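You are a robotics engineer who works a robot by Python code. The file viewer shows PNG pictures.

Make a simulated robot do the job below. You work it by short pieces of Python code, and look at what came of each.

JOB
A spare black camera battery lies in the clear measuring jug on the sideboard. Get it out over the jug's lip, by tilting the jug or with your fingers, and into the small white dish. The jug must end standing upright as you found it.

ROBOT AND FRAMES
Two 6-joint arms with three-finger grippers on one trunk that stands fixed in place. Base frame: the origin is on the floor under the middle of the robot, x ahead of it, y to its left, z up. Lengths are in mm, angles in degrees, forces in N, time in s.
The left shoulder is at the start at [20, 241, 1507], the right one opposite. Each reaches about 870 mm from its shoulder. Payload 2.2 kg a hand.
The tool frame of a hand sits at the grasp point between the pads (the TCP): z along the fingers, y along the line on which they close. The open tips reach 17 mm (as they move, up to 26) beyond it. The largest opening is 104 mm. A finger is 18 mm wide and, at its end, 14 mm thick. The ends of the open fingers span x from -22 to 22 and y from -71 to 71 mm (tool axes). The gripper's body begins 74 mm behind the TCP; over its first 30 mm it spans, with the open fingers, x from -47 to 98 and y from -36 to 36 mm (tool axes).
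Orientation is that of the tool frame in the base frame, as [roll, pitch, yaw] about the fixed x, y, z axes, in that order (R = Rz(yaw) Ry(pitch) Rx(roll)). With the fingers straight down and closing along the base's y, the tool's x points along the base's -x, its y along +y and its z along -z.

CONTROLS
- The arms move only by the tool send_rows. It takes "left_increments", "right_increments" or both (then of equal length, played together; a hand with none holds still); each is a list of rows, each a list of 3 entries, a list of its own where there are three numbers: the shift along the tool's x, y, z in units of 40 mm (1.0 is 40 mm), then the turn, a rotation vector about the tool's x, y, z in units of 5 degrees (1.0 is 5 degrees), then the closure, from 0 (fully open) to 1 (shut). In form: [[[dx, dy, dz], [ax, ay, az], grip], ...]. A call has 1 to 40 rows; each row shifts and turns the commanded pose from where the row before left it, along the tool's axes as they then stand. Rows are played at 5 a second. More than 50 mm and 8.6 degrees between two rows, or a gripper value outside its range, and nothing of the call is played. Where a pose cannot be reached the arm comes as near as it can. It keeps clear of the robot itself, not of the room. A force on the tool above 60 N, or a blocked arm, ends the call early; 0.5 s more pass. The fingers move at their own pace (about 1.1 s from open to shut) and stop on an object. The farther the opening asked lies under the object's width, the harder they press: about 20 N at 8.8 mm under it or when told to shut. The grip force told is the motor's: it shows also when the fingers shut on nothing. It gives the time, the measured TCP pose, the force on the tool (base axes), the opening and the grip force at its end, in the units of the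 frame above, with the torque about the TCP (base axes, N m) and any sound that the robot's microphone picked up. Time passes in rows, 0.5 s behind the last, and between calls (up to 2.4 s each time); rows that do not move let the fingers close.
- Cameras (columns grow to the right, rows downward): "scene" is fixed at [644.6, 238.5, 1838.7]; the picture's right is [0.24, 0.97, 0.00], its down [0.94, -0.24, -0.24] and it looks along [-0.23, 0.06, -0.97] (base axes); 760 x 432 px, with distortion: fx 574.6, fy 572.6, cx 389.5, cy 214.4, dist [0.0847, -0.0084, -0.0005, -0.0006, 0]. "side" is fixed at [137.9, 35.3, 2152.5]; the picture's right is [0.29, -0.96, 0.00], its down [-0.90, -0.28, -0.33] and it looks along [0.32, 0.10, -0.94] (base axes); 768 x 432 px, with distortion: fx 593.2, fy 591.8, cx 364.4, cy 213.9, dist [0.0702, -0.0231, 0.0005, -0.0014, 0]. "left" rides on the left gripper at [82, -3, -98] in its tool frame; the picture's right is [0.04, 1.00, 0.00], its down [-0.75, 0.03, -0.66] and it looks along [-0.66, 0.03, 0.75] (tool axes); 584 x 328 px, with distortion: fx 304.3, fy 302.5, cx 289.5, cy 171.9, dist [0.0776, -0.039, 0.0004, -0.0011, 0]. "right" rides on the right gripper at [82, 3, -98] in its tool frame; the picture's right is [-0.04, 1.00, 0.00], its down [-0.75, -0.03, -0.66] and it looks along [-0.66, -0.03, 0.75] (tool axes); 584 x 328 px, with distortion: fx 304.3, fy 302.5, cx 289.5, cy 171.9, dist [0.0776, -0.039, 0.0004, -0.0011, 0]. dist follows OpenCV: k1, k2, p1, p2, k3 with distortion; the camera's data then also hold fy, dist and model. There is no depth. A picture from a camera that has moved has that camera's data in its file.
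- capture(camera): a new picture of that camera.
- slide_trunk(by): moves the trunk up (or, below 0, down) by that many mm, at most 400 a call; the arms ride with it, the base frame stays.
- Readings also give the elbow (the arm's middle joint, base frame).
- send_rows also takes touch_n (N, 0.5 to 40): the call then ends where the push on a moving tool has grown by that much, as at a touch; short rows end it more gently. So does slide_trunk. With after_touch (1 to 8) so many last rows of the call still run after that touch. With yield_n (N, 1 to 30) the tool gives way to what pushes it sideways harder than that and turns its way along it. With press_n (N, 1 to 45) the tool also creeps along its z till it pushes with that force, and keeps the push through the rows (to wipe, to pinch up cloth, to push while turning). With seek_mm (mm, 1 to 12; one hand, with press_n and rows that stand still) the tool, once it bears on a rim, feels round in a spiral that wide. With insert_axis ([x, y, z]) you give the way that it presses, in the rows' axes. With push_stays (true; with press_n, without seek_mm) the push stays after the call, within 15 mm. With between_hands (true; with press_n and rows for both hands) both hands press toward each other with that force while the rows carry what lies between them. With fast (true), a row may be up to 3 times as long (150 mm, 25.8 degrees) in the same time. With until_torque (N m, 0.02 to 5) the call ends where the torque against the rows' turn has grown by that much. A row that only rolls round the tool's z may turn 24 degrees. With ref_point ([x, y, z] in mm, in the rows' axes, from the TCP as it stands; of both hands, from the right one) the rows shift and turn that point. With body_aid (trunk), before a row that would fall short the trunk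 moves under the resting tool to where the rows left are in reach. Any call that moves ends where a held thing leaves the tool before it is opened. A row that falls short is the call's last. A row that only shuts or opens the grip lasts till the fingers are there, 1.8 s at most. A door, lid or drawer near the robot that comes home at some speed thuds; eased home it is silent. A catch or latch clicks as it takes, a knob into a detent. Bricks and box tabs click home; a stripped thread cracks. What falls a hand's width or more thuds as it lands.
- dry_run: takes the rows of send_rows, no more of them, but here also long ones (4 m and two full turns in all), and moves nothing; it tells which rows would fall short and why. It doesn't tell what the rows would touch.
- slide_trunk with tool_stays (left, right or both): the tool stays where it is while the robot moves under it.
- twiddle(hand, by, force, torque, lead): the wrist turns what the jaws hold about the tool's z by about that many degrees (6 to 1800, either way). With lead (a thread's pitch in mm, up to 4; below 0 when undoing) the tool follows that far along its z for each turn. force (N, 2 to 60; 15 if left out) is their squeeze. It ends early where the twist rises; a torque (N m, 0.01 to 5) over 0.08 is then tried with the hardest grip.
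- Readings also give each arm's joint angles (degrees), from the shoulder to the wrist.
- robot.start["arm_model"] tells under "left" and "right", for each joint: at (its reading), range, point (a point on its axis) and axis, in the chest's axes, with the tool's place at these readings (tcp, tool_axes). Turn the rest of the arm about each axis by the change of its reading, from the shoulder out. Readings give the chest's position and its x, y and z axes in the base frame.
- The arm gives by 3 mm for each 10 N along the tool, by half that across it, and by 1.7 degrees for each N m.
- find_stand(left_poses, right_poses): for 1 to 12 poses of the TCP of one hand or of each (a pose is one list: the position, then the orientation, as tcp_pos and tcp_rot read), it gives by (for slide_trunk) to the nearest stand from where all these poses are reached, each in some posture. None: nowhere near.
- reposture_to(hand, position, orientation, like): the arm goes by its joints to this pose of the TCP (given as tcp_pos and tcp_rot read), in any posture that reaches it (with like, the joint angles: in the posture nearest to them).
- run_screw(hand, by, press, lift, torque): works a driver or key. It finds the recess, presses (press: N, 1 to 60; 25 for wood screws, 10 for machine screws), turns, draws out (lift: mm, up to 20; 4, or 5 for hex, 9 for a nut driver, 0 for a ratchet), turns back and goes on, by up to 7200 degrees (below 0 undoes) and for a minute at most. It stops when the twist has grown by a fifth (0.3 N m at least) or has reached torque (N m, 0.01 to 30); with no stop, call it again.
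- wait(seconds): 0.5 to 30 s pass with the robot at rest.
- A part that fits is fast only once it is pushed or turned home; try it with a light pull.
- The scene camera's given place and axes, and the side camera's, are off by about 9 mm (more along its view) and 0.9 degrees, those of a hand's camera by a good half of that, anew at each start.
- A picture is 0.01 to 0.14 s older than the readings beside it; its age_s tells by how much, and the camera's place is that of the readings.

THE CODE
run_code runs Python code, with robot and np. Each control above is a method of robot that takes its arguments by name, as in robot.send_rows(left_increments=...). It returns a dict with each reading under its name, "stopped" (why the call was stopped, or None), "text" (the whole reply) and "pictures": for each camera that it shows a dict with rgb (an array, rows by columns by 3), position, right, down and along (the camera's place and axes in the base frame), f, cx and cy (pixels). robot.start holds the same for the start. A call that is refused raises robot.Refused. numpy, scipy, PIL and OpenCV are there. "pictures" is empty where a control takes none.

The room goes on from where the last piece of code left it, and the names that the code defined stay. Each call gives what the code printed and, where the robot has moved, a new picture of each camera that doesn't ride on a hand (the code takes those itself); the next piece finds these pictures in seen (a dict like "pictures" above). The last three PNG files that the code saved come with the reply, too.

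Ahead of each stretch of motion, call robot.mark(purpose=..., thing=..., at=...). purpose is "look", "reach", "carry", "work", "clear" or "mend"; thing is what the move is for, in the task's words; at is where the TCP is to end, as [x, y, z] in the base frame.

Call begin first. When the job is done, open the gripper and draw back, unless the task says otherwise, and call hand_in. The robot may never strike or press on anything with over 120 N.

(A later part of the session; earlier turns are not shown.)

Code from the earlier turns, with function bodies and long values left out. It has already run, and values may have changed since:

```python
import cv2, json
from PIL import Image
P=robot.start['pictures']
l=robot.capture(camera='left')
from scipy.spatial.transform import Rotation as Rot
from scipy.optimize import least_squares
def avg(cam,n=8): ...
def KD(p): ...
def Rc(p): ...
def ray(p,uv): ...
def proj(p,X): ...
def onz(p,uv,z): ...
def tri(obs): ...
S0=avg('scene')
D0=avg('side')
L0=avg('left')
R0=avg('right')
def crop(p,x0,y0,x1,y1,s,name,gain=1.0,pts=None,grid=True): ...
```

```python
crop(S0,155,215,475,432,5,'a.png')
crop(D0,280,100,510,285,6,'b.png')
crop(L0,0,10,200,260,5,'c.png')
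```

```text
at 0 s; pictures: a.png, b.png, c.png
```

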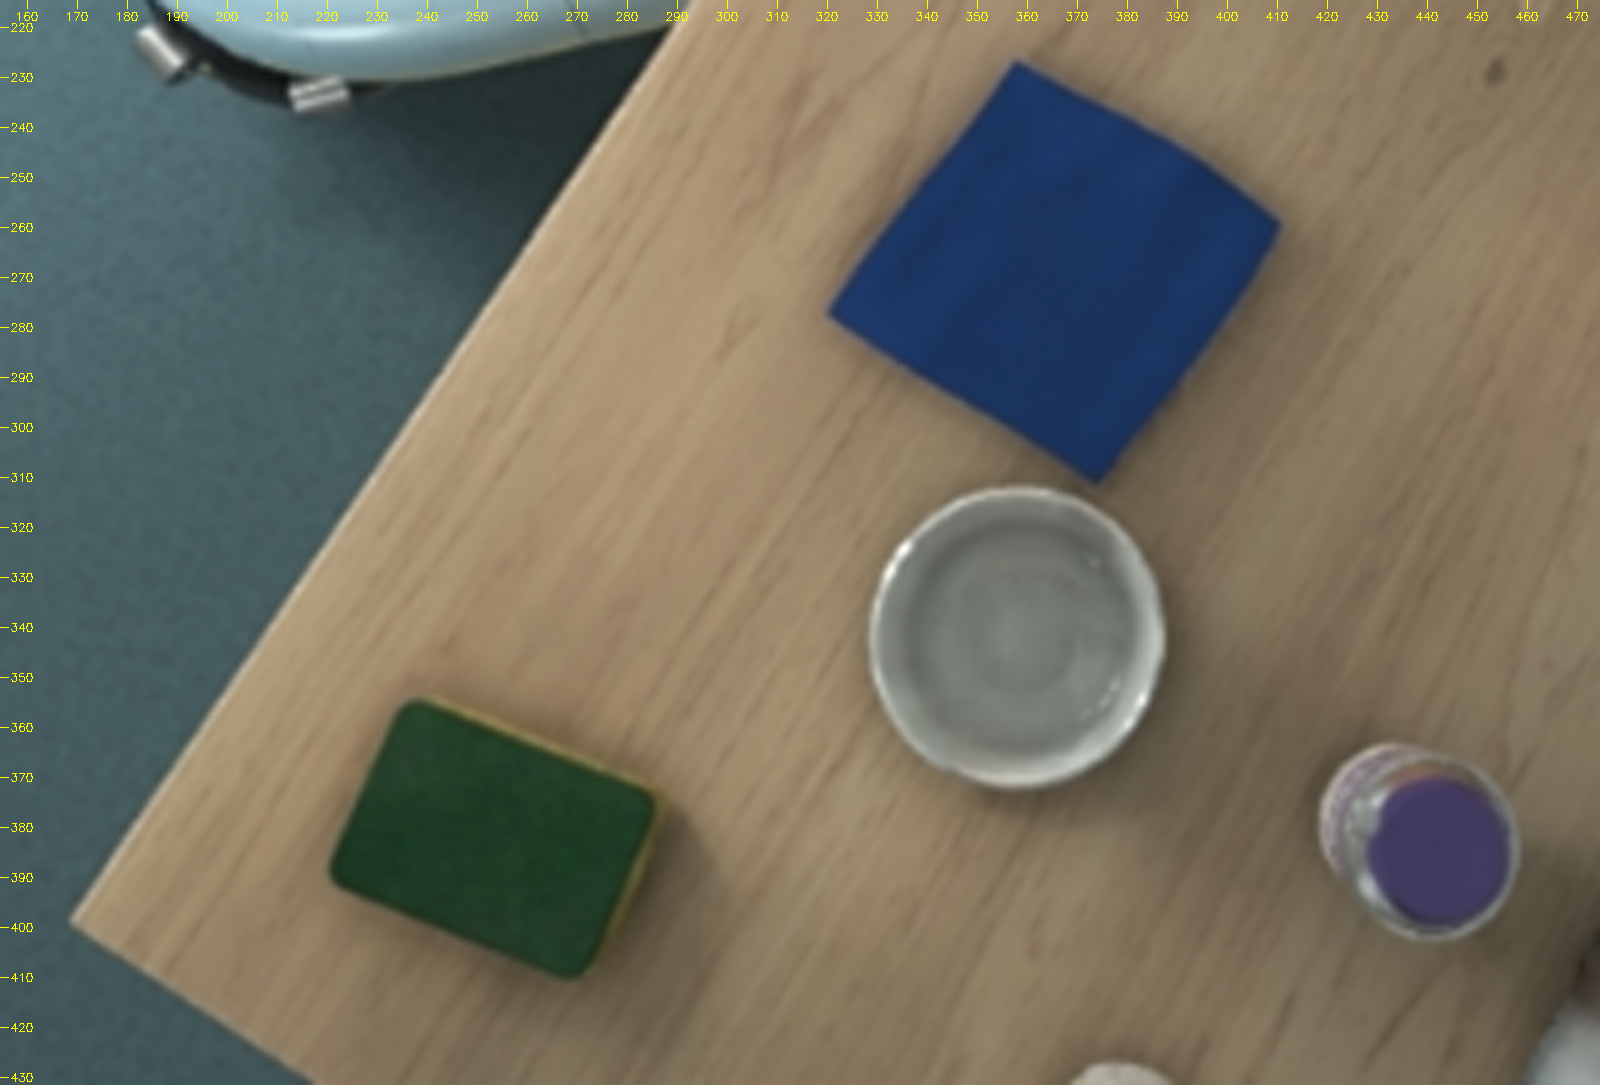

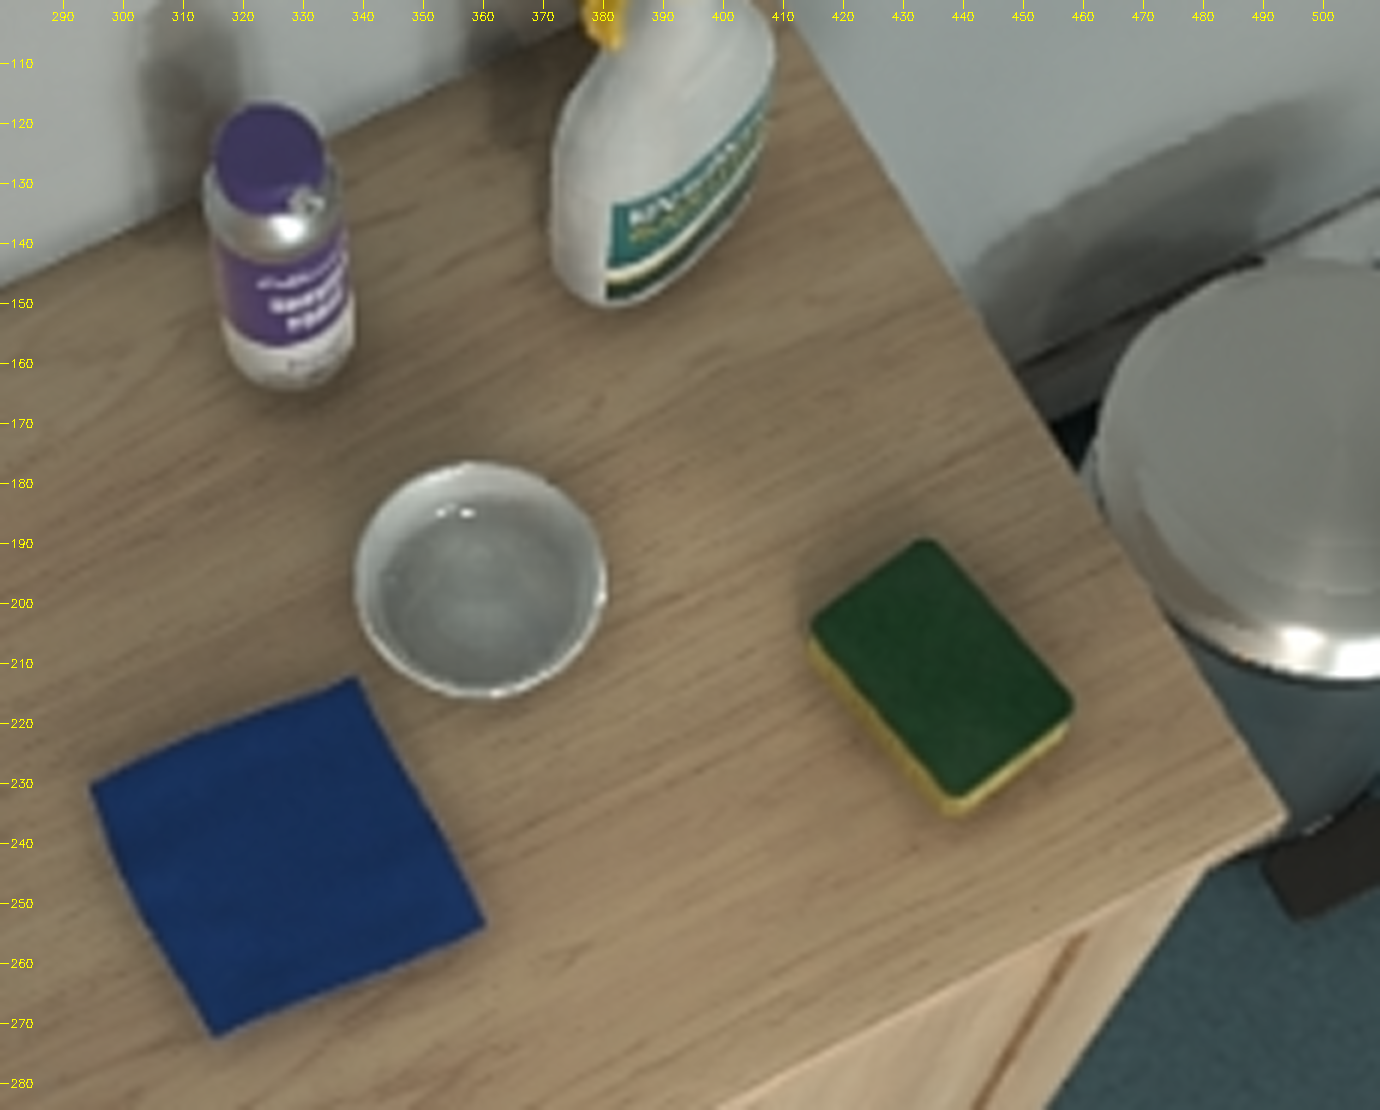

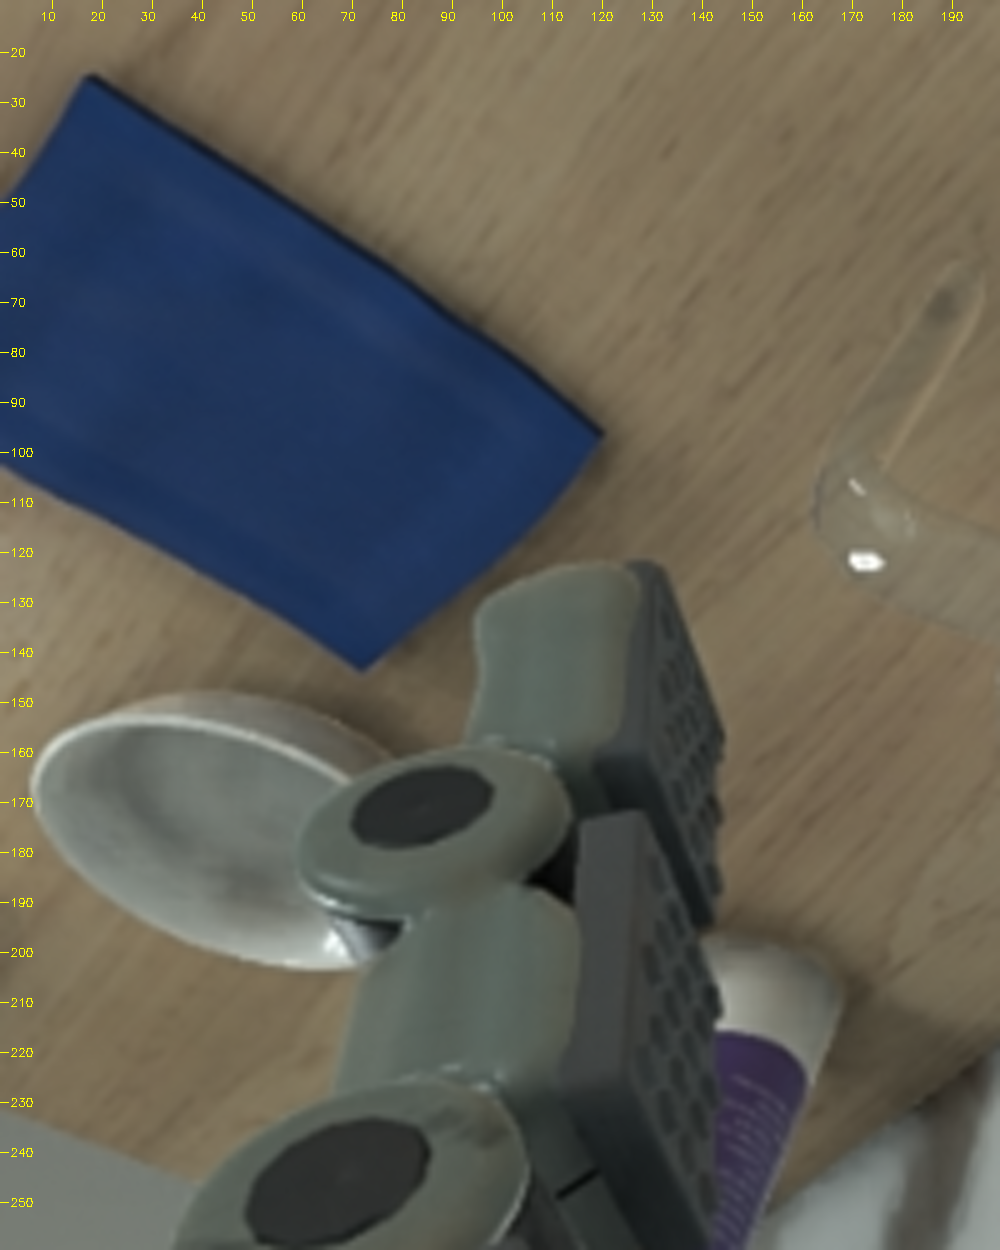

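```python
cams={'S':S0,'D':D0,'L':L0,'R':R0}
def c2(x0,y0,s,l): return [(x0+u/s-.5,y0+v/s-.5) for u,v in l]
pts={'knot':({'S':(453.6,228.6),'D':(253.2,234.3),'L':(188,70.5)},0),
'c1':({'S':(357.9,226.4),'D':(315.3,272.6),'L':(17.3,25.0)},3),
'c2':({'S':(411.1,259.3),'D':(294.3,230.5),'L':(120.3,97.2)},3),
'c3':({'S':(374.3,311.5),'D':(339.0,212.2),'L':(72.1,143.9)},3),
'c4':({'S':(319.9,277.1),'D':(360.7,253.7)},3),
'tc':({'S':(168.3,398.5),'D':(494,235.8),'R':(360.8,88.3)},0),
'bat':({'S':(517.2,215.5),'D':(206.5,216.7),'L':(281,84.7)},None),
'sp1':({'S':(286,374.5),'D':(414.5,203.7),'R':(517.8,100.3)},None),
'sp2':({'S':(236.2,354.8),'D':(438.8,232.4),'R':(474,65.5)},None),
'sp3':({'S':(220.8,390),'D':(458.5,217),'R':(435.5,102)},None),
'sp4':({'S':(269.8,410),'D':(433.8,189.2),'R':(477.7,132)},None),
'brush':({'S':(366.7,162.3),'D':(280,316)},None),
'spoon':({'S':(403.5,186.7),'D':(267,283.7)},None),
'knot2':({'S':(418.5,55.5),'D':(166,342)},0),
'lid':({'S':(442.6,385),'D':(324.3,125.2)},None),
}
circ={'rim':{'S':c2(445,160,8,[(372,380),(390,290),(440,205),(520,145),(650,119),(760,140),(840,182),(393,506),(440,580),(520,650),(620,688)]),
  'L':c2(150,40,6,[(303,635),(340,535),(420,460),(540,405),(670,388),(800,410),(900,452),(990,520),(315,745),(380,850),(480,922),(600,965)]),
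  'D':c2(160,155,9,[(618,389),(560,175),(135,380),(480,135)])},
 'base':{'S':c2(445,160,8,[(300,540),(315,620),(370,700),(450,748),(540,762),(315,465)]),
  'L':c2(150,40,6,[(510,175),(560,120),(630,85),(700,75),(780,87),(860,130),(915,195)]),
  'D':c2(160,155,9,[(420,690),(500,718),(580,700),(712,530)])},
 'dish':{'S':c2(155,215,5,[(870,635),(910,535),(1020,486),(1120,530),(1166,640),(1125,738),(1015,788),(910,742)]),
  'D':c2(280,100,6,[(355,578),(390,497),(478,461),(570,497),(607,582),(570,665),(482,698),(392,663)]),
  'L':c2(0,10,5,[(31,785),(70,730),(160,711),(260,730),(340,770),(60,862),(140,922),(240,959),(320,969)])}}
def adj(p,d):
    q=dict(p); R=Rot.from_rotvec(np.radians(d[3:6])).as_matrix()
    q['position']=np.array(p['position'])+d[:3]
    for k in('right','down','along'): q[k]=R@np.array(p[k])
    return q
names=list(pts);cn=list(circ)
x0=np.r_[np.zeros(24),850,np.concatenate([tri([(cams[c],uv) for c,uv in pts[n][0].items()])[0] for n in names]),[490,500,970,55],[490,500,850,45],[620,200,880,50]]
def unpack(x):
    C={c:adj(cams[c],x[6*i:6*i+6]) for i,c in enumerate('SDLR')}
    return C,x[24],x[25:25+3*len(names)].reshape(-1,3),x[25+3*len(names):].reshape(-1,4)
def res(x):
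    C,zt,X,Q=unpack(x);r=[]
    for i,c in enumerate('SDLR'):
        s=1 if c in'SD' else .55
        r+=list(x[6*i:6*i+3]/(5.5*s))+list(x[6*i+3:6*i+6]/(.52*s))
    for n,Xi in zip(names,X):
        for c,uv in pts[n][0].items(): r+=list((proj(C[c],Xi)[0]-uv)/.5)
        if pts[n][1] is not None: r.append((Xi[2]-zt-pts[n][1])/(1.5 if pts[n][1] else .5))
    for n,q in zip(cn,Q):
        for c,l in circ[n].items():
            for uv in l:
                P_=onz(C[c],uv,q[2]); d=P_[:2]-q[:2]; Pn=np.r_[q[:2]+d/np.linalg.norm(d)*q[3],q[2]]
                r.append((np.linalg.norm(d)-q[3])*C[c]['f']/np.linalg.norm(P_-C[c]['position'])/.7)
    r+=list((Q[0,:2]-Q[1,:2])/.5); r.append((Q[1,2]-zt-2)/1.5)
    return np.array(r)
sol=least_squares(res,x0,loss='soft_l1');C,zt,X,Q=unpack(sol.x)
np.set_printoptions(precision=2,suppress=True,linewidth=160)
print(sol.cost,len(sol.fun),sol.x[:24].reshape(4,6),zt);print(dict(zip(names,X)));print(Q)
cov=np.linalg.inv(sol.jac.T@sol.jac);print(np.sqrt(np.diag(cov))[[24]+list(range(-12,0))])
print(np.round(sol.fun,1))
S,D,L=C['S'],C['D'],C['L']
print('spout',tri([(S,(572.5,217.5)),(D,(180,172.7)),(L,(326.5,182.5))]))
print('handle end',tri([(S,(461.2,217)),(D,(241.5,235.5)),(L,(192.5,64))]))
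for uv in c2(445,160,8,[(370,302),(355,405),(230,287),(215,390),(160,330),(150,370)]): print(onz(S,uv,Q[0,2]-4))
for uv in c2(150,40,6,[(360,490),(310,592),(220,428),(170,545)]): print(onz(L,uv,Q[0,2]-4))
```

```text
117.22856883252122 183 [[-2.06 -1.3   3.12  0.02 -0.61  0.17]
 [ 0.43 -0.59  2.42 -0.26  0.01  0.3 ]
 [ 4.26 -0.74 -2.55  0.88 -0.04 -0.1 ]
 [-2.7   1.41  0.46  0.01  0.06  0.32]] 806.8033642619312
{'knot': array([463.5 , 406.4 , 806.65]), 'c1': array([418.69, 235.74, 809.99]), 'c2': array([501.09, 315.97, 809.77]), 'c3': array([575.85, 228.68, 812.17]), 'c4': array([493.04, 148.62, 809.95]), 'tc': array([ 630.73, -140.99,  806.73]), 'bat': array([469.92, 521.44, 822.09]), 'sp1': array([642.5 ,  61.86, 836.63]), 'sp2': array([591.26, -12.51, 836.24]), 'sp3': array([639.74, -45.88, 837.77]), 'sp4': array([690.35,  26.69, 839.09]), 'brush': array([300.62, 280.03, 805.57]), 'spoon': array([362.42, 336.06, 800.36]), 'knot2': array([122.88, 475.11, 806.9 ]), 'lid': array([711.79, 302.02, 967.71])}
[[486.81 505.25 949.62  58.95]
 [486.71 505.22 808.29  50.49]
 [620.07 190.88 840.06  50.02]]
[4.79 4.13 2.98 3.99 0.49 4.19 3.08 5.   0.7  4.18 2.72 4.79 0.4 ]
[-0.4 -0.2  0.6  0.  -1.2  0.3  0.1 -0.1  0.4 -0.5  0.   0.6  1.4 -0.2 -0.8  3.1 -0.1 -0.4 -0.9  0.5  0.2  0.   0.2  1.1  0.5 -0.4 -0.3  0.4 -0.5  0.6 -0.3
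 -0.2  0.4 -0.5 -0.1 -0.  -0.1  0.1  0.4  0.2  0.   0.  -0.2 -0.1 -0.  -0.5  0.2  0.1  0.1  0.5 -0.3  1.6 -0.1  0.3 -0.3  0.2  0.1  0.1 -0.5  0.6  0.4  0.2
  0.6 -0.1 -0.4 -0.5  0.9 -0.8  0.4 -0.1 -0.3  0.  -0.4 -0.7 -0.  -0.3 -0.1  0.7  0.6 -1.   0.3 -1.1 -0.1 -0.2 -0.5  0.  -0.2  0.2  0.4 -0.5  0.4 -0.  -0.2
  0.2 -0.4  0.3 -0.7 -0.  -0.7  0.4 -1.3 -0.1 47.2  0.4  1.  51.8  0.2 -0.2  0.1 -0.3  0.  -0.5 -0.3  0.4  0.5 -0.2 -0.6 -0.5  0.2  0.2  0.5  0.4  0.2  0.5
 -0.4 -0.4 -0.1 -0.4  0.2  1.5  0.   0.2 -0.2  0.2 -0.8 -0.9  0.2 -1.5 -0.3  0.   0.2  0.  -0.1 -0.6  0.   0.3  0.3  0.1  0.2  0.1 -0.3 -0.7  0.6 -0.1 -0.2
 -0.   0.2  0.1 -0.6  0.2 -0.5 -0.5 -0.4 -0.3  0.3  0.5  0.1  0.1  0.2 -0.2 -0.4 -0.7 -0.9  0.3  1.   0.3  0.9  0.7 -0.  -0.1  0.2  0.1 -0.3]
spout (array([515.55, 569.33, 949.08]), [array([-0.1, -0.1]), array([-0. , -0.3]), array([-0.1, -0.3])])
handle end (array([447.92, 421.96, 828.69]), [array([ 0. , -1.2]), array([1.2, 0.4]), array([2.1, 1.9])])
[452.18 454.79 945.62]
[472.02 445.95 945.62]
[442.42 428.39 945.62]
[462.34 419.66 945.62]
[447.69 412.32 945.62]
[455.23 408.15 945.62]
[448.17 459.12 945.62]
[466.48 449.2  945.62]
[438.69 441.09 945.62]
[458.67 430.17 945.62]
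at 0 s; pictures: none, as the robot has not moved
```

```python
del pts['knot2']; names=list(pts)
x0=np.r_[np.zeros(24),807,np.concatenate([tri([(cams[c],uv) for c,uv in pts[n][0].items()])[0] for n in names]),Q.ravel()]
sol=least_squares(res,x0);C,zt,X,Q=unpack(sol.x);S,D,L=C['S'],C['D'],C['L']
print(sol.cost,sol.x[:24].reshape(4,6),zt);print(Q);print(dict(zip(names,X)))
sp=tri([(S,(572.5,217.5)),(D,(180,172.7)),(L,(326.5,182.5))])[0];print('spout',sp)
print('wall',[onz(D,uv,zt)[:2] for uv in[(165,200),(262,155.5),(280,147.5),(350,117)]],[onz(L,uv,zt)[:2] for uv in[(330,124),(250,183),(490,5)]])
print('front',[onz(S,uv,zt)[:2] for uv in[(168.3,398.5),(290,215),(435,0)]])
print('spray',[onz(D,uv,zt)[:2] for uv in[(380,150),(405,127)]],onz(S,(379,427),zt+60))
def Rof(r): return Rot.from_euler('xyz',r,degrees=True).as_matrix()
RL=Rof(robot.start['left_tcp_rot']);pL=np.array(robot.start['left_tcp_pos'])
def toolpl(uv,y):
    o,d=ray(L,uv);o=RL.T@(o-pL);d=RL.T@d;return o+d*(y-o[1])/d[1]
for uv in c2(0,10,5,[(660,565),(724,735),(720,890),(645,755),(643,815),(720,1000),(640,1085)]): print(toolpl(uv,-52))
J=Q[0,:2].copy(); ang=np.arctan2(*(sp[:2]-J)[::-1]);print(np.degrees(ang),np.linalg.norm(sp[:2]-J))
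u=np.array([np.cos(ang),np.sin(ang),0]);w=np.array([-u[1],u[0],0]);J0=np.r_[J,zt]
def jpl(p,uv,wy):
    o,d=ray(p,uv);t=(wy-(o-J0)@w)/(d@w);X=o+d*t-J0;return np.array([X@u,X[2]])
print('near edge');
for uv in c2(150,40,6,[(360,490),(220,428),(160,385),(200,310),(250,220),(280,170)]): print(jpl(L,uv,10.5),jpl(L,uv,0),jpl(L,uv,-10.5))
print('outer edge');
for uv in c2(150,40,6,[(255,133),(215,170),(150,275),(100,355),(73,430),(110,500),(170,545),(310,592)]): print(jpl(L,uv,10.5),jpl(L,uv,0),jpl(L,uv,-10.5))
print('D');
for uv in c2(160,155,9,[(722,755),(770,710),(650,650),(715,595),(520,515),(580,470)]): print(jpl(D,uv,10.5),jpl(D,uv,0),jpl(D,uv,-10.5))
print('S');
for uv in c2(445,160,8,[(130,478),(112,450),(148,360),(175,400),(180,292)]): print(jpl(S,uv,10.5),jpl(S,uv,0),jpl(S,uv,-10.5))
crop(L0,380,90,560,328,5,'a.png',gain=1.5)
crop(L0,20,110,200,328,5,'b.png',gain=1.5)
crop(L0,150,50,225,150,11,'c.png',gain=4)
```

```text
22.71119019897395 [[-0.17 -1.55  3.14 -0.02 -0.39  0.26]
 [ 1.15  0.71  3.06 -0.32  0.1   0.24]
 [ 3.03 -1.27 -2.5   0.66 -0.05 -0.12]
 [-3.32  1.52  0.62 -0.01  0.11  0.34]] 808.9052183399679
[[484.89 503.91 950.73  58.83]
 [484.74 503.64 810.47  50.35]
 [618.08 189.89 842.28  49.97]]
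{'knot': array([461.56, 404.94, 808.78]), 'c1': array([417.06, 234.63, 812.23]), 'c2': array([499.16, 314.71, 811.95]), 'c3': array([573.92, 227.46, 814.07]), 'c4': array([491.24, 147.61, 812.12]), 'tc': array([ 628.83, -141.43,  808.77]), 'bat': array([467.71, 519.59, 824.63]), 'sp1': array([640.75,  61.01, 837.67]), 'sp2': array([589.64, -13.31, 837.73]), 'sp3': array([638.01, -46.54, 839.05]), 'sp4': array([688.57,  25.98, 840.07]), 'brush': array([299.18, 278.56, 809.5 ]), 'spoon': array([360.86, 334.33, 804.22]), 'lid': array([710.03, 301.06, 969.05])}
spout [513.83 567.87 950.16]
wall [array([481.28, 635.96]), array([661.09, 456.79]), array([695.08, 421.85]), array([828.99, 281.4 ])] [array([531.51, 589.4 ]), array([649.39, 471.31]), array([379.51, 741.05])]
front [array([ 629.51, -141.56]), array([365.04, 118.22]), array([ -0.13, 490.3 ])]
spray [array([763.24, 181.89]), array([843.51, 139.95])] [754.54 194.14 868.91]
[ 23.51 -52.   -11.8 ]
[  9.84 -52.   -11.54]
[  1.92 -52.   -18.63]
[ 15.53 -52.   -20.78]
[ 12.81 -52.   -23.28]
[ -4.06 -52.   -23.29]
[ -0.02 -52.   -33.86]
65.65684815209445 70.20302472989036
near edge
[-57.65 129.65] [-57.42 114.15] [-57.2   98.65]
[-78.77 127.86] [-79.92 112.25] [-81.06  96.64]
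[-88.56 123.08] [-90.35 107.16] [-92.13  91.24]
[-88.66  99.04] [-90.45  81.56] [-92.24  64.08]
[-88.49  65.35] [-90.27  45.69] [-92.05  26.02]
[-88.04  43.63] [-89.79  22.55] [-91.54   1.48]
outer edge
[-94.57  34.18] [-96.74  12.49] [-98.91  -9.2 ]
[-97.09  53.74] [-99.43  33.33] [-101.76   12.91]
[-97.3   95.03] [-99.65  77.29] [-102.     59.54]
[-97.45 121.55] [-99.81 105.52] [-102.17   89.5 ]
[-95.43 141.61] [-97.66 126.89] [-99.88 112.17]
[-87.16 153.75] [-88.85 139.82] [-90.54 125.89]
[-78.07 158.54] [-79.17 144.91] [-80.28 131.29]
[-59.42 157.61] [-59.31 143.93] [-59.2  130.25]
D
[-95.23  33.8 ] [-50.71 -89.58] [  -6.2  -212.96]
[-156.81  203.32] [-118.09   95.87] [-79.36 -11.58]
[-93.74 117.79] [-49.09   2.3 ] [  -4.44 -113.18]
[-167.6   305.37] [-129.89  207.52] [-92.18 109.66]
[-60.93 153.84] [-13.19  41.75] [ 34.54 -70.35]
[-130.58  312.74] [-89.39 215.57] [-48.2  118.41]
S
[-86.62 -42.61] [-90.21  -0.14] [-93.8   42.34]
[-93.84 -18.7 ] [-97.14  22.83] [-100.44   64.36]
[-96.02  65.57] [-99.24 103.77] [-102.45  141.97]
[-86.23  36.37] [-89.83  75.72] [-93.44 115.07]
[-96.56 121.81] [-99.75 157.79] [-102.95  193.77]
at 0 s; pictures: a.png, b.png, c.png
```

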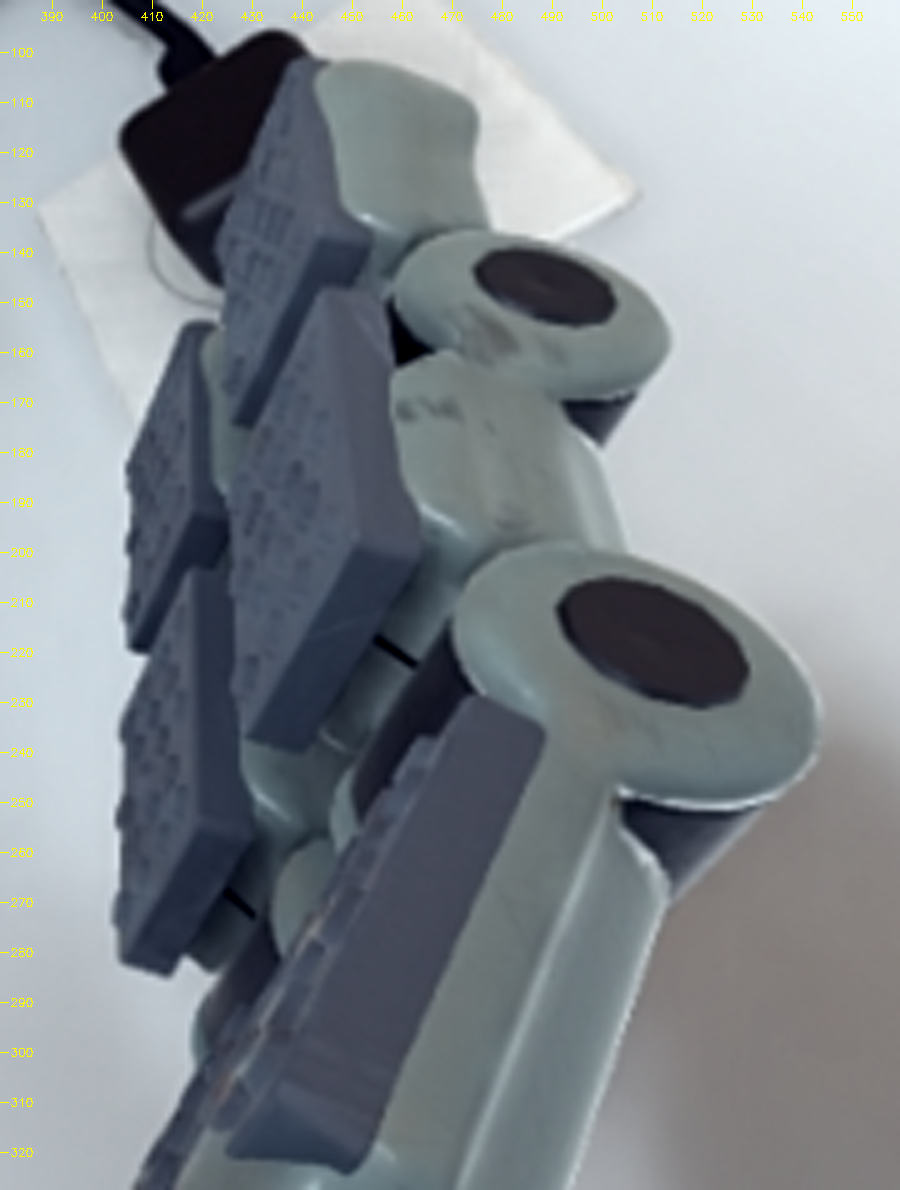

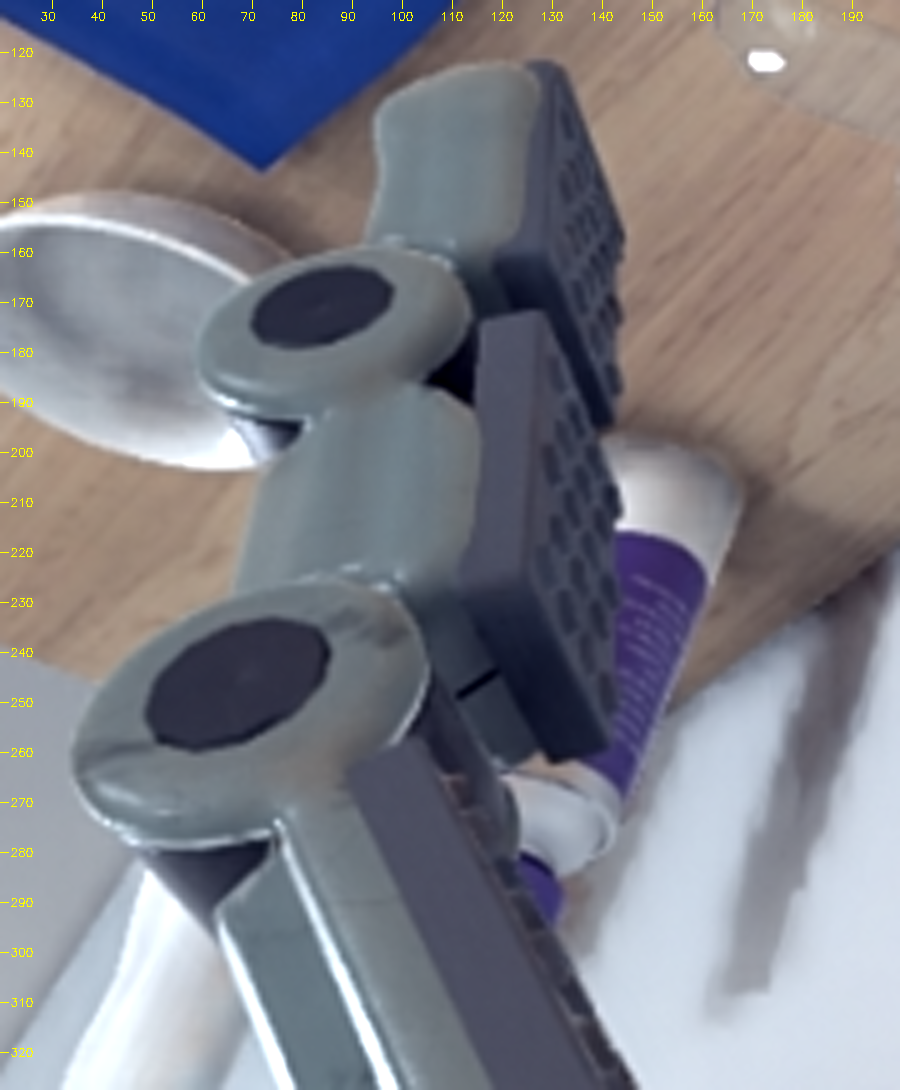

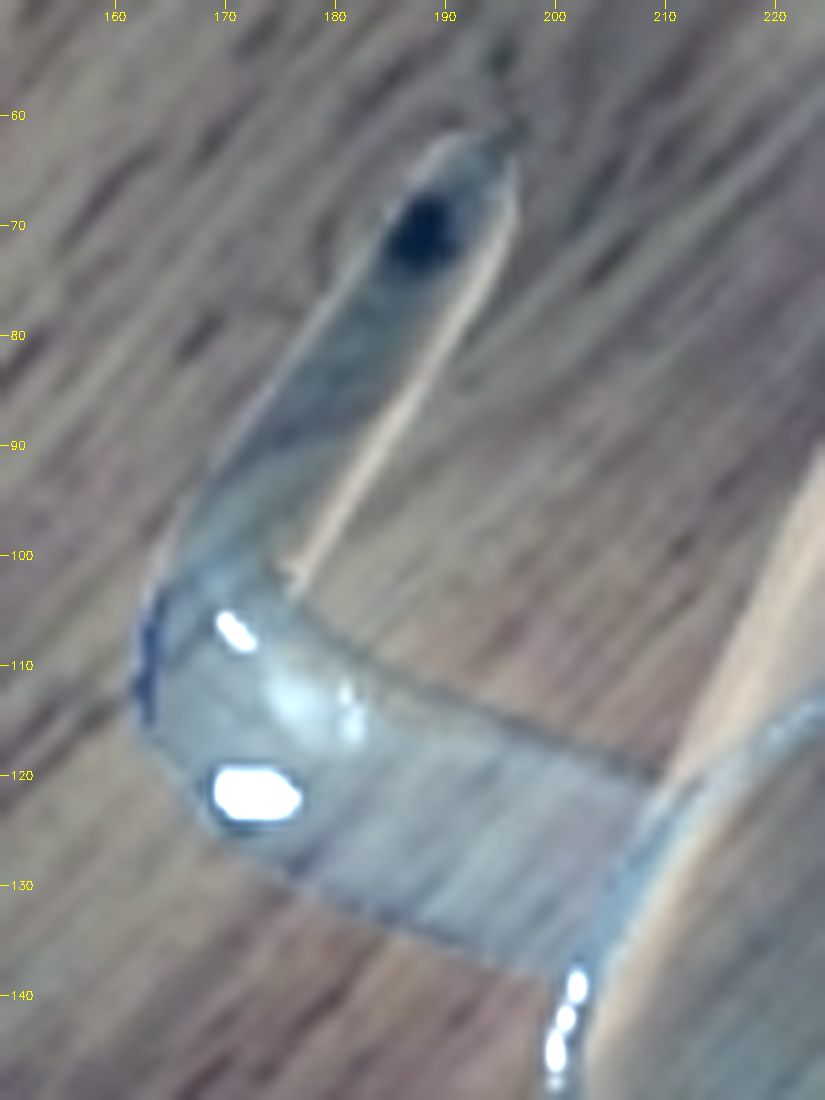

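```python
def toolx(uv,x):
    o,d=ray(L,uv);o=RL.T@(o-pL);d=RL.T@d;return o+d*(x-o[0])/d[0]
for uv in c2(20,110,5,[(555,63),(545,255),(545,313),(522,580)]): print(toolx(uv,8))
for uv in c2(380,90,5,[(297,58),(318,238),(328,288),(368,548)]): print(toolx(uv,21))
print('plug',tri([(S,(611,168)),(L,(422,120))]))
AM=robot.start['arm_model'];chest=np.array(robot.start['chest position'])
def fk(h,q,dz=0):
    m=AM[h];R=np.eye(3);t=np.zeros(3);P=[]
    for i in range(7):
        a=np.array(m['axis'][i]);p=np.array(m['point'][i]);P.append(R@p+t+chest+[0,0,dz])
        if np.linalg.norm(a)<.5: continue
        Ri=Rot.from_rotvec(a/np.linalg.norm(a)*np.radians(q[i]-m['at'][i])).as_matrix()
        t=t+R@(p-Ri@p);R=R@Ri
    return R@np.array(m['tcp'])+t+chest+[0,0,dz],R@np.array(m['tool_axes']).T,np.array(P)
idx=[0,1,3,4,5,6]
def ik(h,p,R,q0,dz=0):
    rg=np.array(AM[h]['range'])[idx]
    def f(x):
        q=np.zeros(7);q[idx]=x;a,B,_=fk(h,q,dz);return np.r_[a-p,200*Rot.from_matrix(B@R.T).as_rotvec()]
    s=least_squares(f,np.clip(np.array(q0)[idx],rg[:,0]+.01,rg[:,1]-.01),bounds=(rg[:,0],rg[:,1]),max_nfev=40)
    q=np.zeros(7);q[idx]=s.x;return q,np.linalg.norm(s.fun)
def Rz(a): return Rot.from_euler('z',a,degrees=True).as_matrix()
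def Ry(a): return Rot.from_euler('y',a,degrees=True).as_matrix()
Rh=np.array([[0,0,1],[0,-1,0],[1,0,0.]]).T  # tool x up, z toward spout
yaw0=np.degrees(ang);lipJ=np.array([70,0,141.]);dish=Q[2,:3].copy()
def tool_from_jug(lip,yaw,tilt,pit,g):
    Rj=Rz(yaw)@Ry(tilt);return lip+Rj@(g-lipJ),Rj@Ry(pit)@Rh
g=np.array([-98,0,102.]);lip0=J0+Rz(yaw0)@lipJ
for h in('left',):
  for dz in(0,-120,-250):
    for pit in(0,15,30):
        q=np.array(AM[h]['at']);p,R=tool_from_jug(lip0,yaw0,0,pit,g)
        p0,R0_,_=fk(h,q,0);rv=Rot.from_matrix(R@R0_.T).as_rotvec();em=0
        for s in np.linspace(0,1,8): q,e=ik(h,p0+(p-p0)*s,Rot.from_rotvec(rv*s).as_matrix()@R0_,q,dz);em=max(e,em)
        print(h,dz,pit,'grasp',q.round(),round(e,1),round(em,1))
        for yw in(45,66,90,115):
            q2=q.copy();em=0;lip1=dish+Rz(yw)@[-22,0,10]
            for s in np.linspace(0,1,8):
                p,R=tool_from_jug(lip0+(lip1-lip0)*s+[0,0,60*np.sin(np.pi*s)],yaw0+(yw-yaw0)*s,122*s*s,pit,g);q2,e=ik(h,p,R,q2,dz);em=max(e,em)
            print('     ',yw,q2.round(),round(e,1),round(em,1),fk(h,q2,dz)[2][5].round())
```

```text
[  8.   -65.87  12.74]
[  8.   -57.65 -11.64]
[  8.   -55.41 -17.67]
[  8.   -48.27 -39.92]
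[21.   55.38 12.61]
[ 21.    47.3  -12.23]
[ 21.    45.74 -17.79]
[ 21.    38.67 -40.54]
plug (array([447.65, 654.02, 935.24]), [array([-3. ,  1.2]), array([5.6, 0.9])])
left 0 0 grasp [  25.   -1.    0.   11. -110.  -74.  -33.] 15.3 15.3
      45 [  61.    4.    0.   11.   22.  -81. -141.] 73.7 73.7 [ 622.  284. 1234.]
      66 [  59.    6.    0.   11.   30.  -78. -126.] 48.5 48.5 [ 613.  312. 1219.]
      90 [  57.    8.    0.   11.   37.  -73. -109.] 13.1 15.3 [ 601.  332. 1201.]
      115 [ 36.   8.   0.  49.  38. -76. -76.] 0.0 31.6 [ 556.  323. 1195.]
left 0 15 grasp [ 12.  -1.   0.  41. -93. -63. -57.] 0.0 0.0
      45 [  60.    6.    0.   11.   31.  -86. -142.] 104.3 104.3 [ 617.  310. 1227.]
      66 [  57.    9.    0.   11.   42.  -82. -129.] 73.0 73.0 [ 601.  343. 1205.]
      90 [  54.   11.    0.   11.   53.  -76. -116.] 29.6 29.6 [ 581.  367. 1178.]
      115 [ 35.  12.   0.  44.  58. -71. -87.] 0.0 8.7 [ 538.  361. 1160.]
left 0 30 grasp [  7.   1.   0.  60. -67. -58. -80.] 0.0 0.0
      45 [  59.    8.    0.   11.   40.  -92. -140.] 135.2 135.2 [ 608.  333. 1216.]
      66 [  55.   11.    0.   11.   54.  -86. -129.] 98.9 98.9 [ 586.  368. 1187.]
      90 [  51.   13.    0.   11.   67.  -79. -120.] 50.0 50.0 [ 559.  390. 1151.]
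      115 [  39.   14.    0.   27.   79.  -69. -106.] 0.0 0.0 [ 525.  391. 1115.]
left -120 0 grasp [   3.   -2.    0.   67. -101.  -68.  -69.] 0.0 32.6
      45 [  70.    4.    0.   11.   22.  -95. -138.] 45.8 45.8 [ 658.  290. 1215.]
      66 [  69.    7.    0.   11.   30.  -92. -122.] 18.8 39.6 [ 652.  320. 1203.]
      90 [ 51.   9.   0.  44.  38. -98. -93.] 0.0 17.0 [ 618.  336. 1195.]
      115 [ 36.  10.   0.  70.  38. -93. -63.] 0.0 0.0 [ 556.  323. 1195.]
left -120 15 grasp [  0.  -2.   0.  81. -79. -65. -87.] 0.0 25.7
      45 [  69.    7.    0.   11.   32. -100. -138.] 75.3 75.3 [ 651.  318. 1202.]
      66 [  66.   10.    0.   11.   42.  -96. -123.] 41.3 41.3 [ 640.  355. 1181.]
      90 [  55.   13.    0.   29.   53.  -94. -102.] 0.0 0.0 [ 618.  379. 1160.]
      115 [ 33.  14.   0.  69.  56. -84. -68.] 0.0 0.0 [ 538.  361. 1160.]
left -120 30 grasp [   0.    1.    0.   90.  -56.  -69. -103.] 0.0 17.2
      45 [  67.    9.    0.   11.   42. -105. -135.] 104.3 104.3 [ 642.  343. 1182.]
      66 [  64.   12.    0.   11.   55.  -99. -123.] 64.4 64.4 [ 624.  381. 1154.]
      90 [  60.   15.    0.   11.   66.  -92. -113.] 11.1 11.1 [ 604.  407. 1121.]
      115 [ 30.  17.   0.  64.  75. -77. -77.] 0.0 0.0 [ 525.  391. 1115.]
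left -250 0 grasp [ -2.  -3.   0.  97. -91. -65. -96.] 0.0 65.3
      45 [  80.    5.    0.   11.   23. -108. -134.] 30.7 77.5 [ 679.  292. 1205.]
      66 [  80.    7.    0.   11.   29. -106. -117.] 2.2 66.5 [ 675.  323. 1196.]
      90 [  56.   10.    0.   57.   41. -113.  -82.] 0.0 46.4 [ 618.  336. 1195.]
      115 [  45.   11.    0.   80.   41. -108.  -53.] 0.0 25.1 [ 556.  323. 1195.]
left -250 15 grasp [  -1.   -3.    0.  106.  -70.  -71. -112.] 0.0 74.1
      45 [  79.    7.    0.   11.   34. -113. -132.] 57.6 57.6 [ 673.  323. 1184.]
      66 [  77.   10.    0.   11.   43. -108. -117.] 21.2 55.9 [ 666.  360. 1168.]
      90 [  56.   14.    0.   51.   58. -108.  -83.] 0.0 50.4 [ 618.  379. 1160.]
      115 [ 39.  17.   0.  81.  58. -97. -53.] 0.0 24.3 [ 538.  361. 1160.]
left -250 30 grasp [   3.    2.    0.  111.  -51.  -83. -123.] 0.0 60.0
      45 [  77.    9.    0.    8.   45. -115. -129.] 83.4 98.9 [ 665.  349. 1155.]
      66 [  74.   13.    0.   11.   57. -111. -115.] 40.0 89.9 [ 654.  388. 1132.]
      90 [  56.   17.    0.   42.   73. -105.  -88.] 0.0 67.9 [ 618.  411. 1115.]
      115 [ 34.  20.   0.  80.  74. -85. -58.] 0.0 32.1 [ 525.  391. 1115.]
at 0 s; pictures: none, as the robot has not moved
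```

```python
PIT=4;g=np.array([-99,0,95.]);DZ=-90
pg,Rg=tool_from_jug(lip0,yaw0,0,PIT,g);ppre=pg-65*Rg[:,2]
def eul(R): return Rot.from_matrix(R).as_euler('xyz',degrees=True)
print(pg,ppre,eul(Rg))
hand=np.array([[x,y,z] for x in(-22,22) for y in(-71,-35,0,35,71) for z in(26,-20,-50)]+[[x,y,z] for x in(-47,25,98) for y in(-40,40) for z in(-74,-115)]+[[x,y,z] for x in(-50,50) for y in(-50,50) for z in(-160,-212,-255)],float)
def clear(p,R):
    W=hand@R.T+p
    dj=np.hypot(np.maximum(np.linalg.norm(W[:,:2]-J,axis=1)-60,0),np.maximum(W[:,2]-951,0)).min()
    dh=np.hypot(np.maximum(np.linalg.norm(W[:,:2]-(J-88*u[:2]),axis=1)-14,0),np.maximum(W[:,2]-946,0)).min()
    return round(dj),round(dh),round((W[:,2]-zt).min()),round((789-W[:,:2]@[.713,.701]).min())
def sm(s): return s*s*(3-2*s)
def bez(P,s):
    P=[np.array(p,float) for p in P]
    while len(P)>1: P=[a*(1-s)+b*s for a,b in zip(P[:-1],P[1:])]
    return P[0]
def trap(n,a=.2):
    t=(np.arange(n)+.5)/n;v=np.minimum(1,np.minimum(t,1-t)/a);return np.cumsum(v)/v.sum()
def approach(p0,R0_):
    rv=Rot.from_matrix(Rg@R0_.T).as_rotvec()
    return [(bez([p0,p0+[-25,-90,0],ppre-60*Rg[:,2]+[-25,10,10],ppre],s),Rot.from_rotvec(rv*s).as_matrix()@R0_) for s in trap(24)]
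q=np.array(AM['left']['at'])
for p,R in approach(pL+[0,0,DZ],RL):
    q,e=ik('left',p,R,q,DZ);print(p.round(),q.round(),round(e,1),clear(p,R),fk('left',q,DZ)[2][3].round())
qpre=q
for yw in(95,105,115):
  for t in(100,125):
    p,R=tool_from_jug(dish+Rz(yw)@[-22,0,10],yw,t,PIT,g);q2,e=ik('left',p,R,[36,10,0,60,38,-90,-70],DZ);print(yw,t,p.round(),q2.round(),round(e,1),clear(p,R))
print(robot.find_stand(left_poses=[list(pg)+list(eul(Rg)),list(p)+list(eul(R))])['text'])
```

```text
[444.08 413.71 903.91] [417.35 354.64 908.44] [180.   -86.    65.66]
[379. 524. 992.] [  3.  51.   0.  92.  50. -94.   1.] 0.0 (30, 47, 157, 81) [  62.  506. 1201.]
[378. 519. 992.] [  4.  49.   0.  93.  48. -96.  -0.] 0.0 (31, 47, 155, 86) [  64.  501. 1195.]
[376. 512. 992.] [   4.   47.    0.   94.   43. -100.   -2.] 0.0 (32, 48, 151, 94) [  67.  491. 1185.]
[374. 501. 991.] [   5.   43.    0.   96.   37. -104.   -5.] 0.0 (34, 52, 146, 101) [  72.  476. 1170.]
[371. 487. 989.] [   6.   38.    0.   98.   27. -109.  -10.] 0.0 (33, 60, 139, 110) [  78.  452. 1151.]
[369. 472. 986.] [   7.   32.    0.   99.   16. -113.  -17.] 0.0 (31, 61, 131, 120) [  84.  423. 1132.]
[368. 457. 982.] [   7.   26.    0.  100.    4. -115.  -25.] 1.4 (26, 60, 123, 129) [  87.  391. 1114.]
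[367. 443. 978.] [   7.   20.    0.  100.   -9. -115.  -34.] 2.8 (22, 56, 115, 139) [  88.  356. 1099.]
[367. 428. 973.] [   7.   14.    0.  100.  -21. -114.  -42.] 0.0 (18, 47, 107, 149) [  89.  322. 1089.]
[368. 415. 967.] [   6.    8.    0.   99.  -32. -111.  -48.] 0.0 (16, 37, 100, 158) [  87.  289. 1082.]
[369. 402. 962.] [   5.    3.    0.   97.  -41. -107.  -54.] 0.0 (18, 23, 93, 166) [  83.  260. 1078.]
[370. 390. 956.] [   5.   -1.    0.   94.  -50. -103.  -57.] 0.0 (26, 8, 87, 174) [  78.  234. 1077.]
[373. 379. 950.] [  4.  -5.   0.  92. -58. -98. -60.] 0.0 (37, 2, 81, 182) [  73.  212. 1077.]
[376. 369. 944.] [  3.  -8.   0.  89. -65. -94. -62.] 0.0 (47, 8, 77, 188) [  68.  195. 1079.]
[379. 361. 938.] [  2. -10.   0.  85. -71. -90. -63.] 0.0 (52, 22, 73, 194) [  65.  183. 1080.]
[383. 354. 932.] [  2. -11.   0.  82. -77. -86. -64.] 0.0 (59, 24, 70, 197) [  62.  175. 1081.]
[388. 349. 926.] [  2. -12.   0.  78. -83. -83. -64.] 0.0 (67, 31, 68, 199) [  59.  170. 1082.]
[393. 346. 921.] [  1. -12.   0.  75. -88. -80. -65.] 0.0 (76, 40, 68, 200) [  57.  168. 1082.]
[399. 345. 917.] [  1. -12.   0.  72. -93. -77. -65.] 0.0 (83, 42, 69, 200) [  56.  170. 1081.]
[405. 347. 913.] [  1. -11.   0.  69. -97. -75. -65.] 0.0 (84, 44, 65, 198) [  55.  174. 1080.]
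[410. 349. 911.] [   1.  -10.    0.   67. -101.  -73.  -66.] 0.0 (83, 42, 61, 196) [  54.  179. 1079.]
[414. 352. 909.] [   1.  -10.    0.   66. -103.  -71.  -66.] 0.0 (80, 38, 59, 194) [  54.  183. 1079.]
[417. 354. 909.] [   0.   -9.    0.   66. -104.  -70.  -66.] 0.0 (77, 35, 58, 192) [  53.  186. 1078.]
[417. 355. 908.] [   0.   -9.    0.   66. -104.  -70.  -66.] 0.0 (76, 34, 58, 192) [  53.  187. 1078.]
95 100 [ 621.  152. 1027.] [ 49.  -4.   0.  49.  12. -96. -81.] 0.0 (233, 229, 187, 130)
95 125 [ 615.  227. 1017.] [ 48.  11.   0.  41.  47. -92. -93.] 0.0 (132, 142, 174, 26)
105 100 [ 628.  153. 1027.] [ 49.  -4.   0.  50.  11. -94. -71.] 0.0 (238, 230, 187, 136)
105 125 [ 608.  226. 1017.] [ 40.  12.   0.  55.  48. -90. -80.] 0.0 (132, 131, 174, 55)
115 100 [ 634.  155. 1027.] [ 48.  -4.   0.  51.  10. -93. -61.] 0.0 (241, 234, 187, 144)
115 125 [ 602.  224. 1017.] [ 34.  12.   0.  67.  47. -86. -68.] 0.0 (135, 129, 174, 89)
by: -300.0
at 0 s; pictures: scene, side
```

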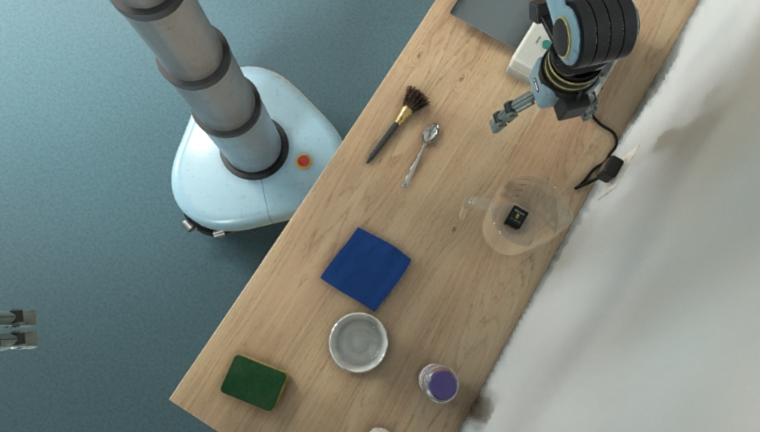

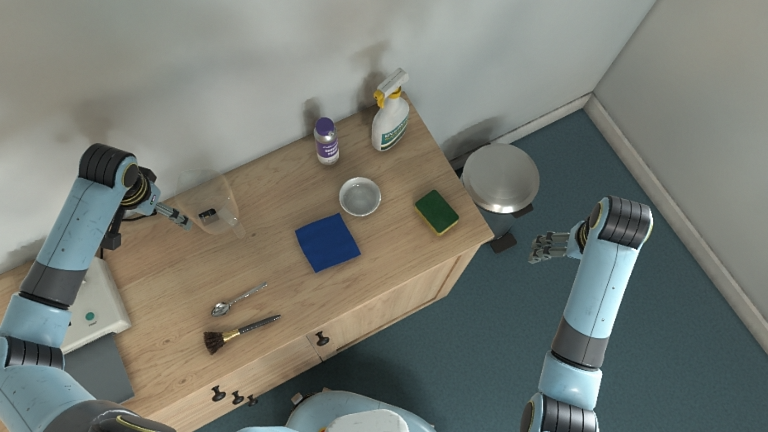

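```python
def fs(l): return robot.find_stand(left_poses=[[float(v) for v in list(p)+list(eul(R))] for p,R in l])['text']
for pit in(4,10,15,20,30):
    a=tool_from_jug(lip0,yaw0,0,pit,g);b=(a[0]-60*a[1][:,2],a[1])
    print(pit,fs([a]),fs([b]),[fs([tool_from_jug(dish+Rz(yw)@[-22,0,10],yw,t,pit,g)]) for yw in(115,130) for t in(60,100,125)])
def mkrows(p,R,poses,grips):
    rows=[]
    if np.isscalar(grips): grips=[grips]*len(poses)
    for (p1,R1),gr in zip(poses,grips):
        rows.append([(R.T@(p1-p)/40).tolist(),(np.degrees(Rot.from_matrix(R.T@R1).as_rotvec())/5).tolist(),float(gr)]);p,R=p1,R1
    return rows
print(robot.dry_run(left_increments=mkrows(pL,RL,approach(pL,RL)+[(pg,Rg)],.4))['text'])
```

```text
4 by: -200.0 by: -100.0 ['by: None', 'by: -200.0', 'by: -300.0', 'by: None', 'by: -200.0', 'by: -200.0']
10 by: -200.0 by: None ['by: None', 'by: -200.0', 'by: -300.0', 'by: None', 'by: -200.0', 'by: -200.0']
15 by: -200.0 by: 0.0 ['by: None', 'by: -200.0', 'by: -300.0', 'by: None', 'by: -300.0', 'by: -200.0']
20 by: -200.0 by: -100.0 ['by: None', 'by: -300.0', 'by: -300.0', 'by: None', 'by: -300.0', 'by: -200.0']
30 by: -100.0 by: -100.0 ['by: None', 'by: -300.0', 'by: -300.0', 'by: None', 'by: -300.0', 'by: -200.0']
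left hand would fall short: row 16, 17, 18, 19, 20, 21, 22, 23, 24, 25 (row 16: the arm would meet the robot's body; short by 5.0 mm and 3.0 degrees; the last pose is in reach with the trunk moved by -100.0 mm; with body_aid the robot looks for a place from which the rows are in reach)
at 0 s; pictures: scene, side
```

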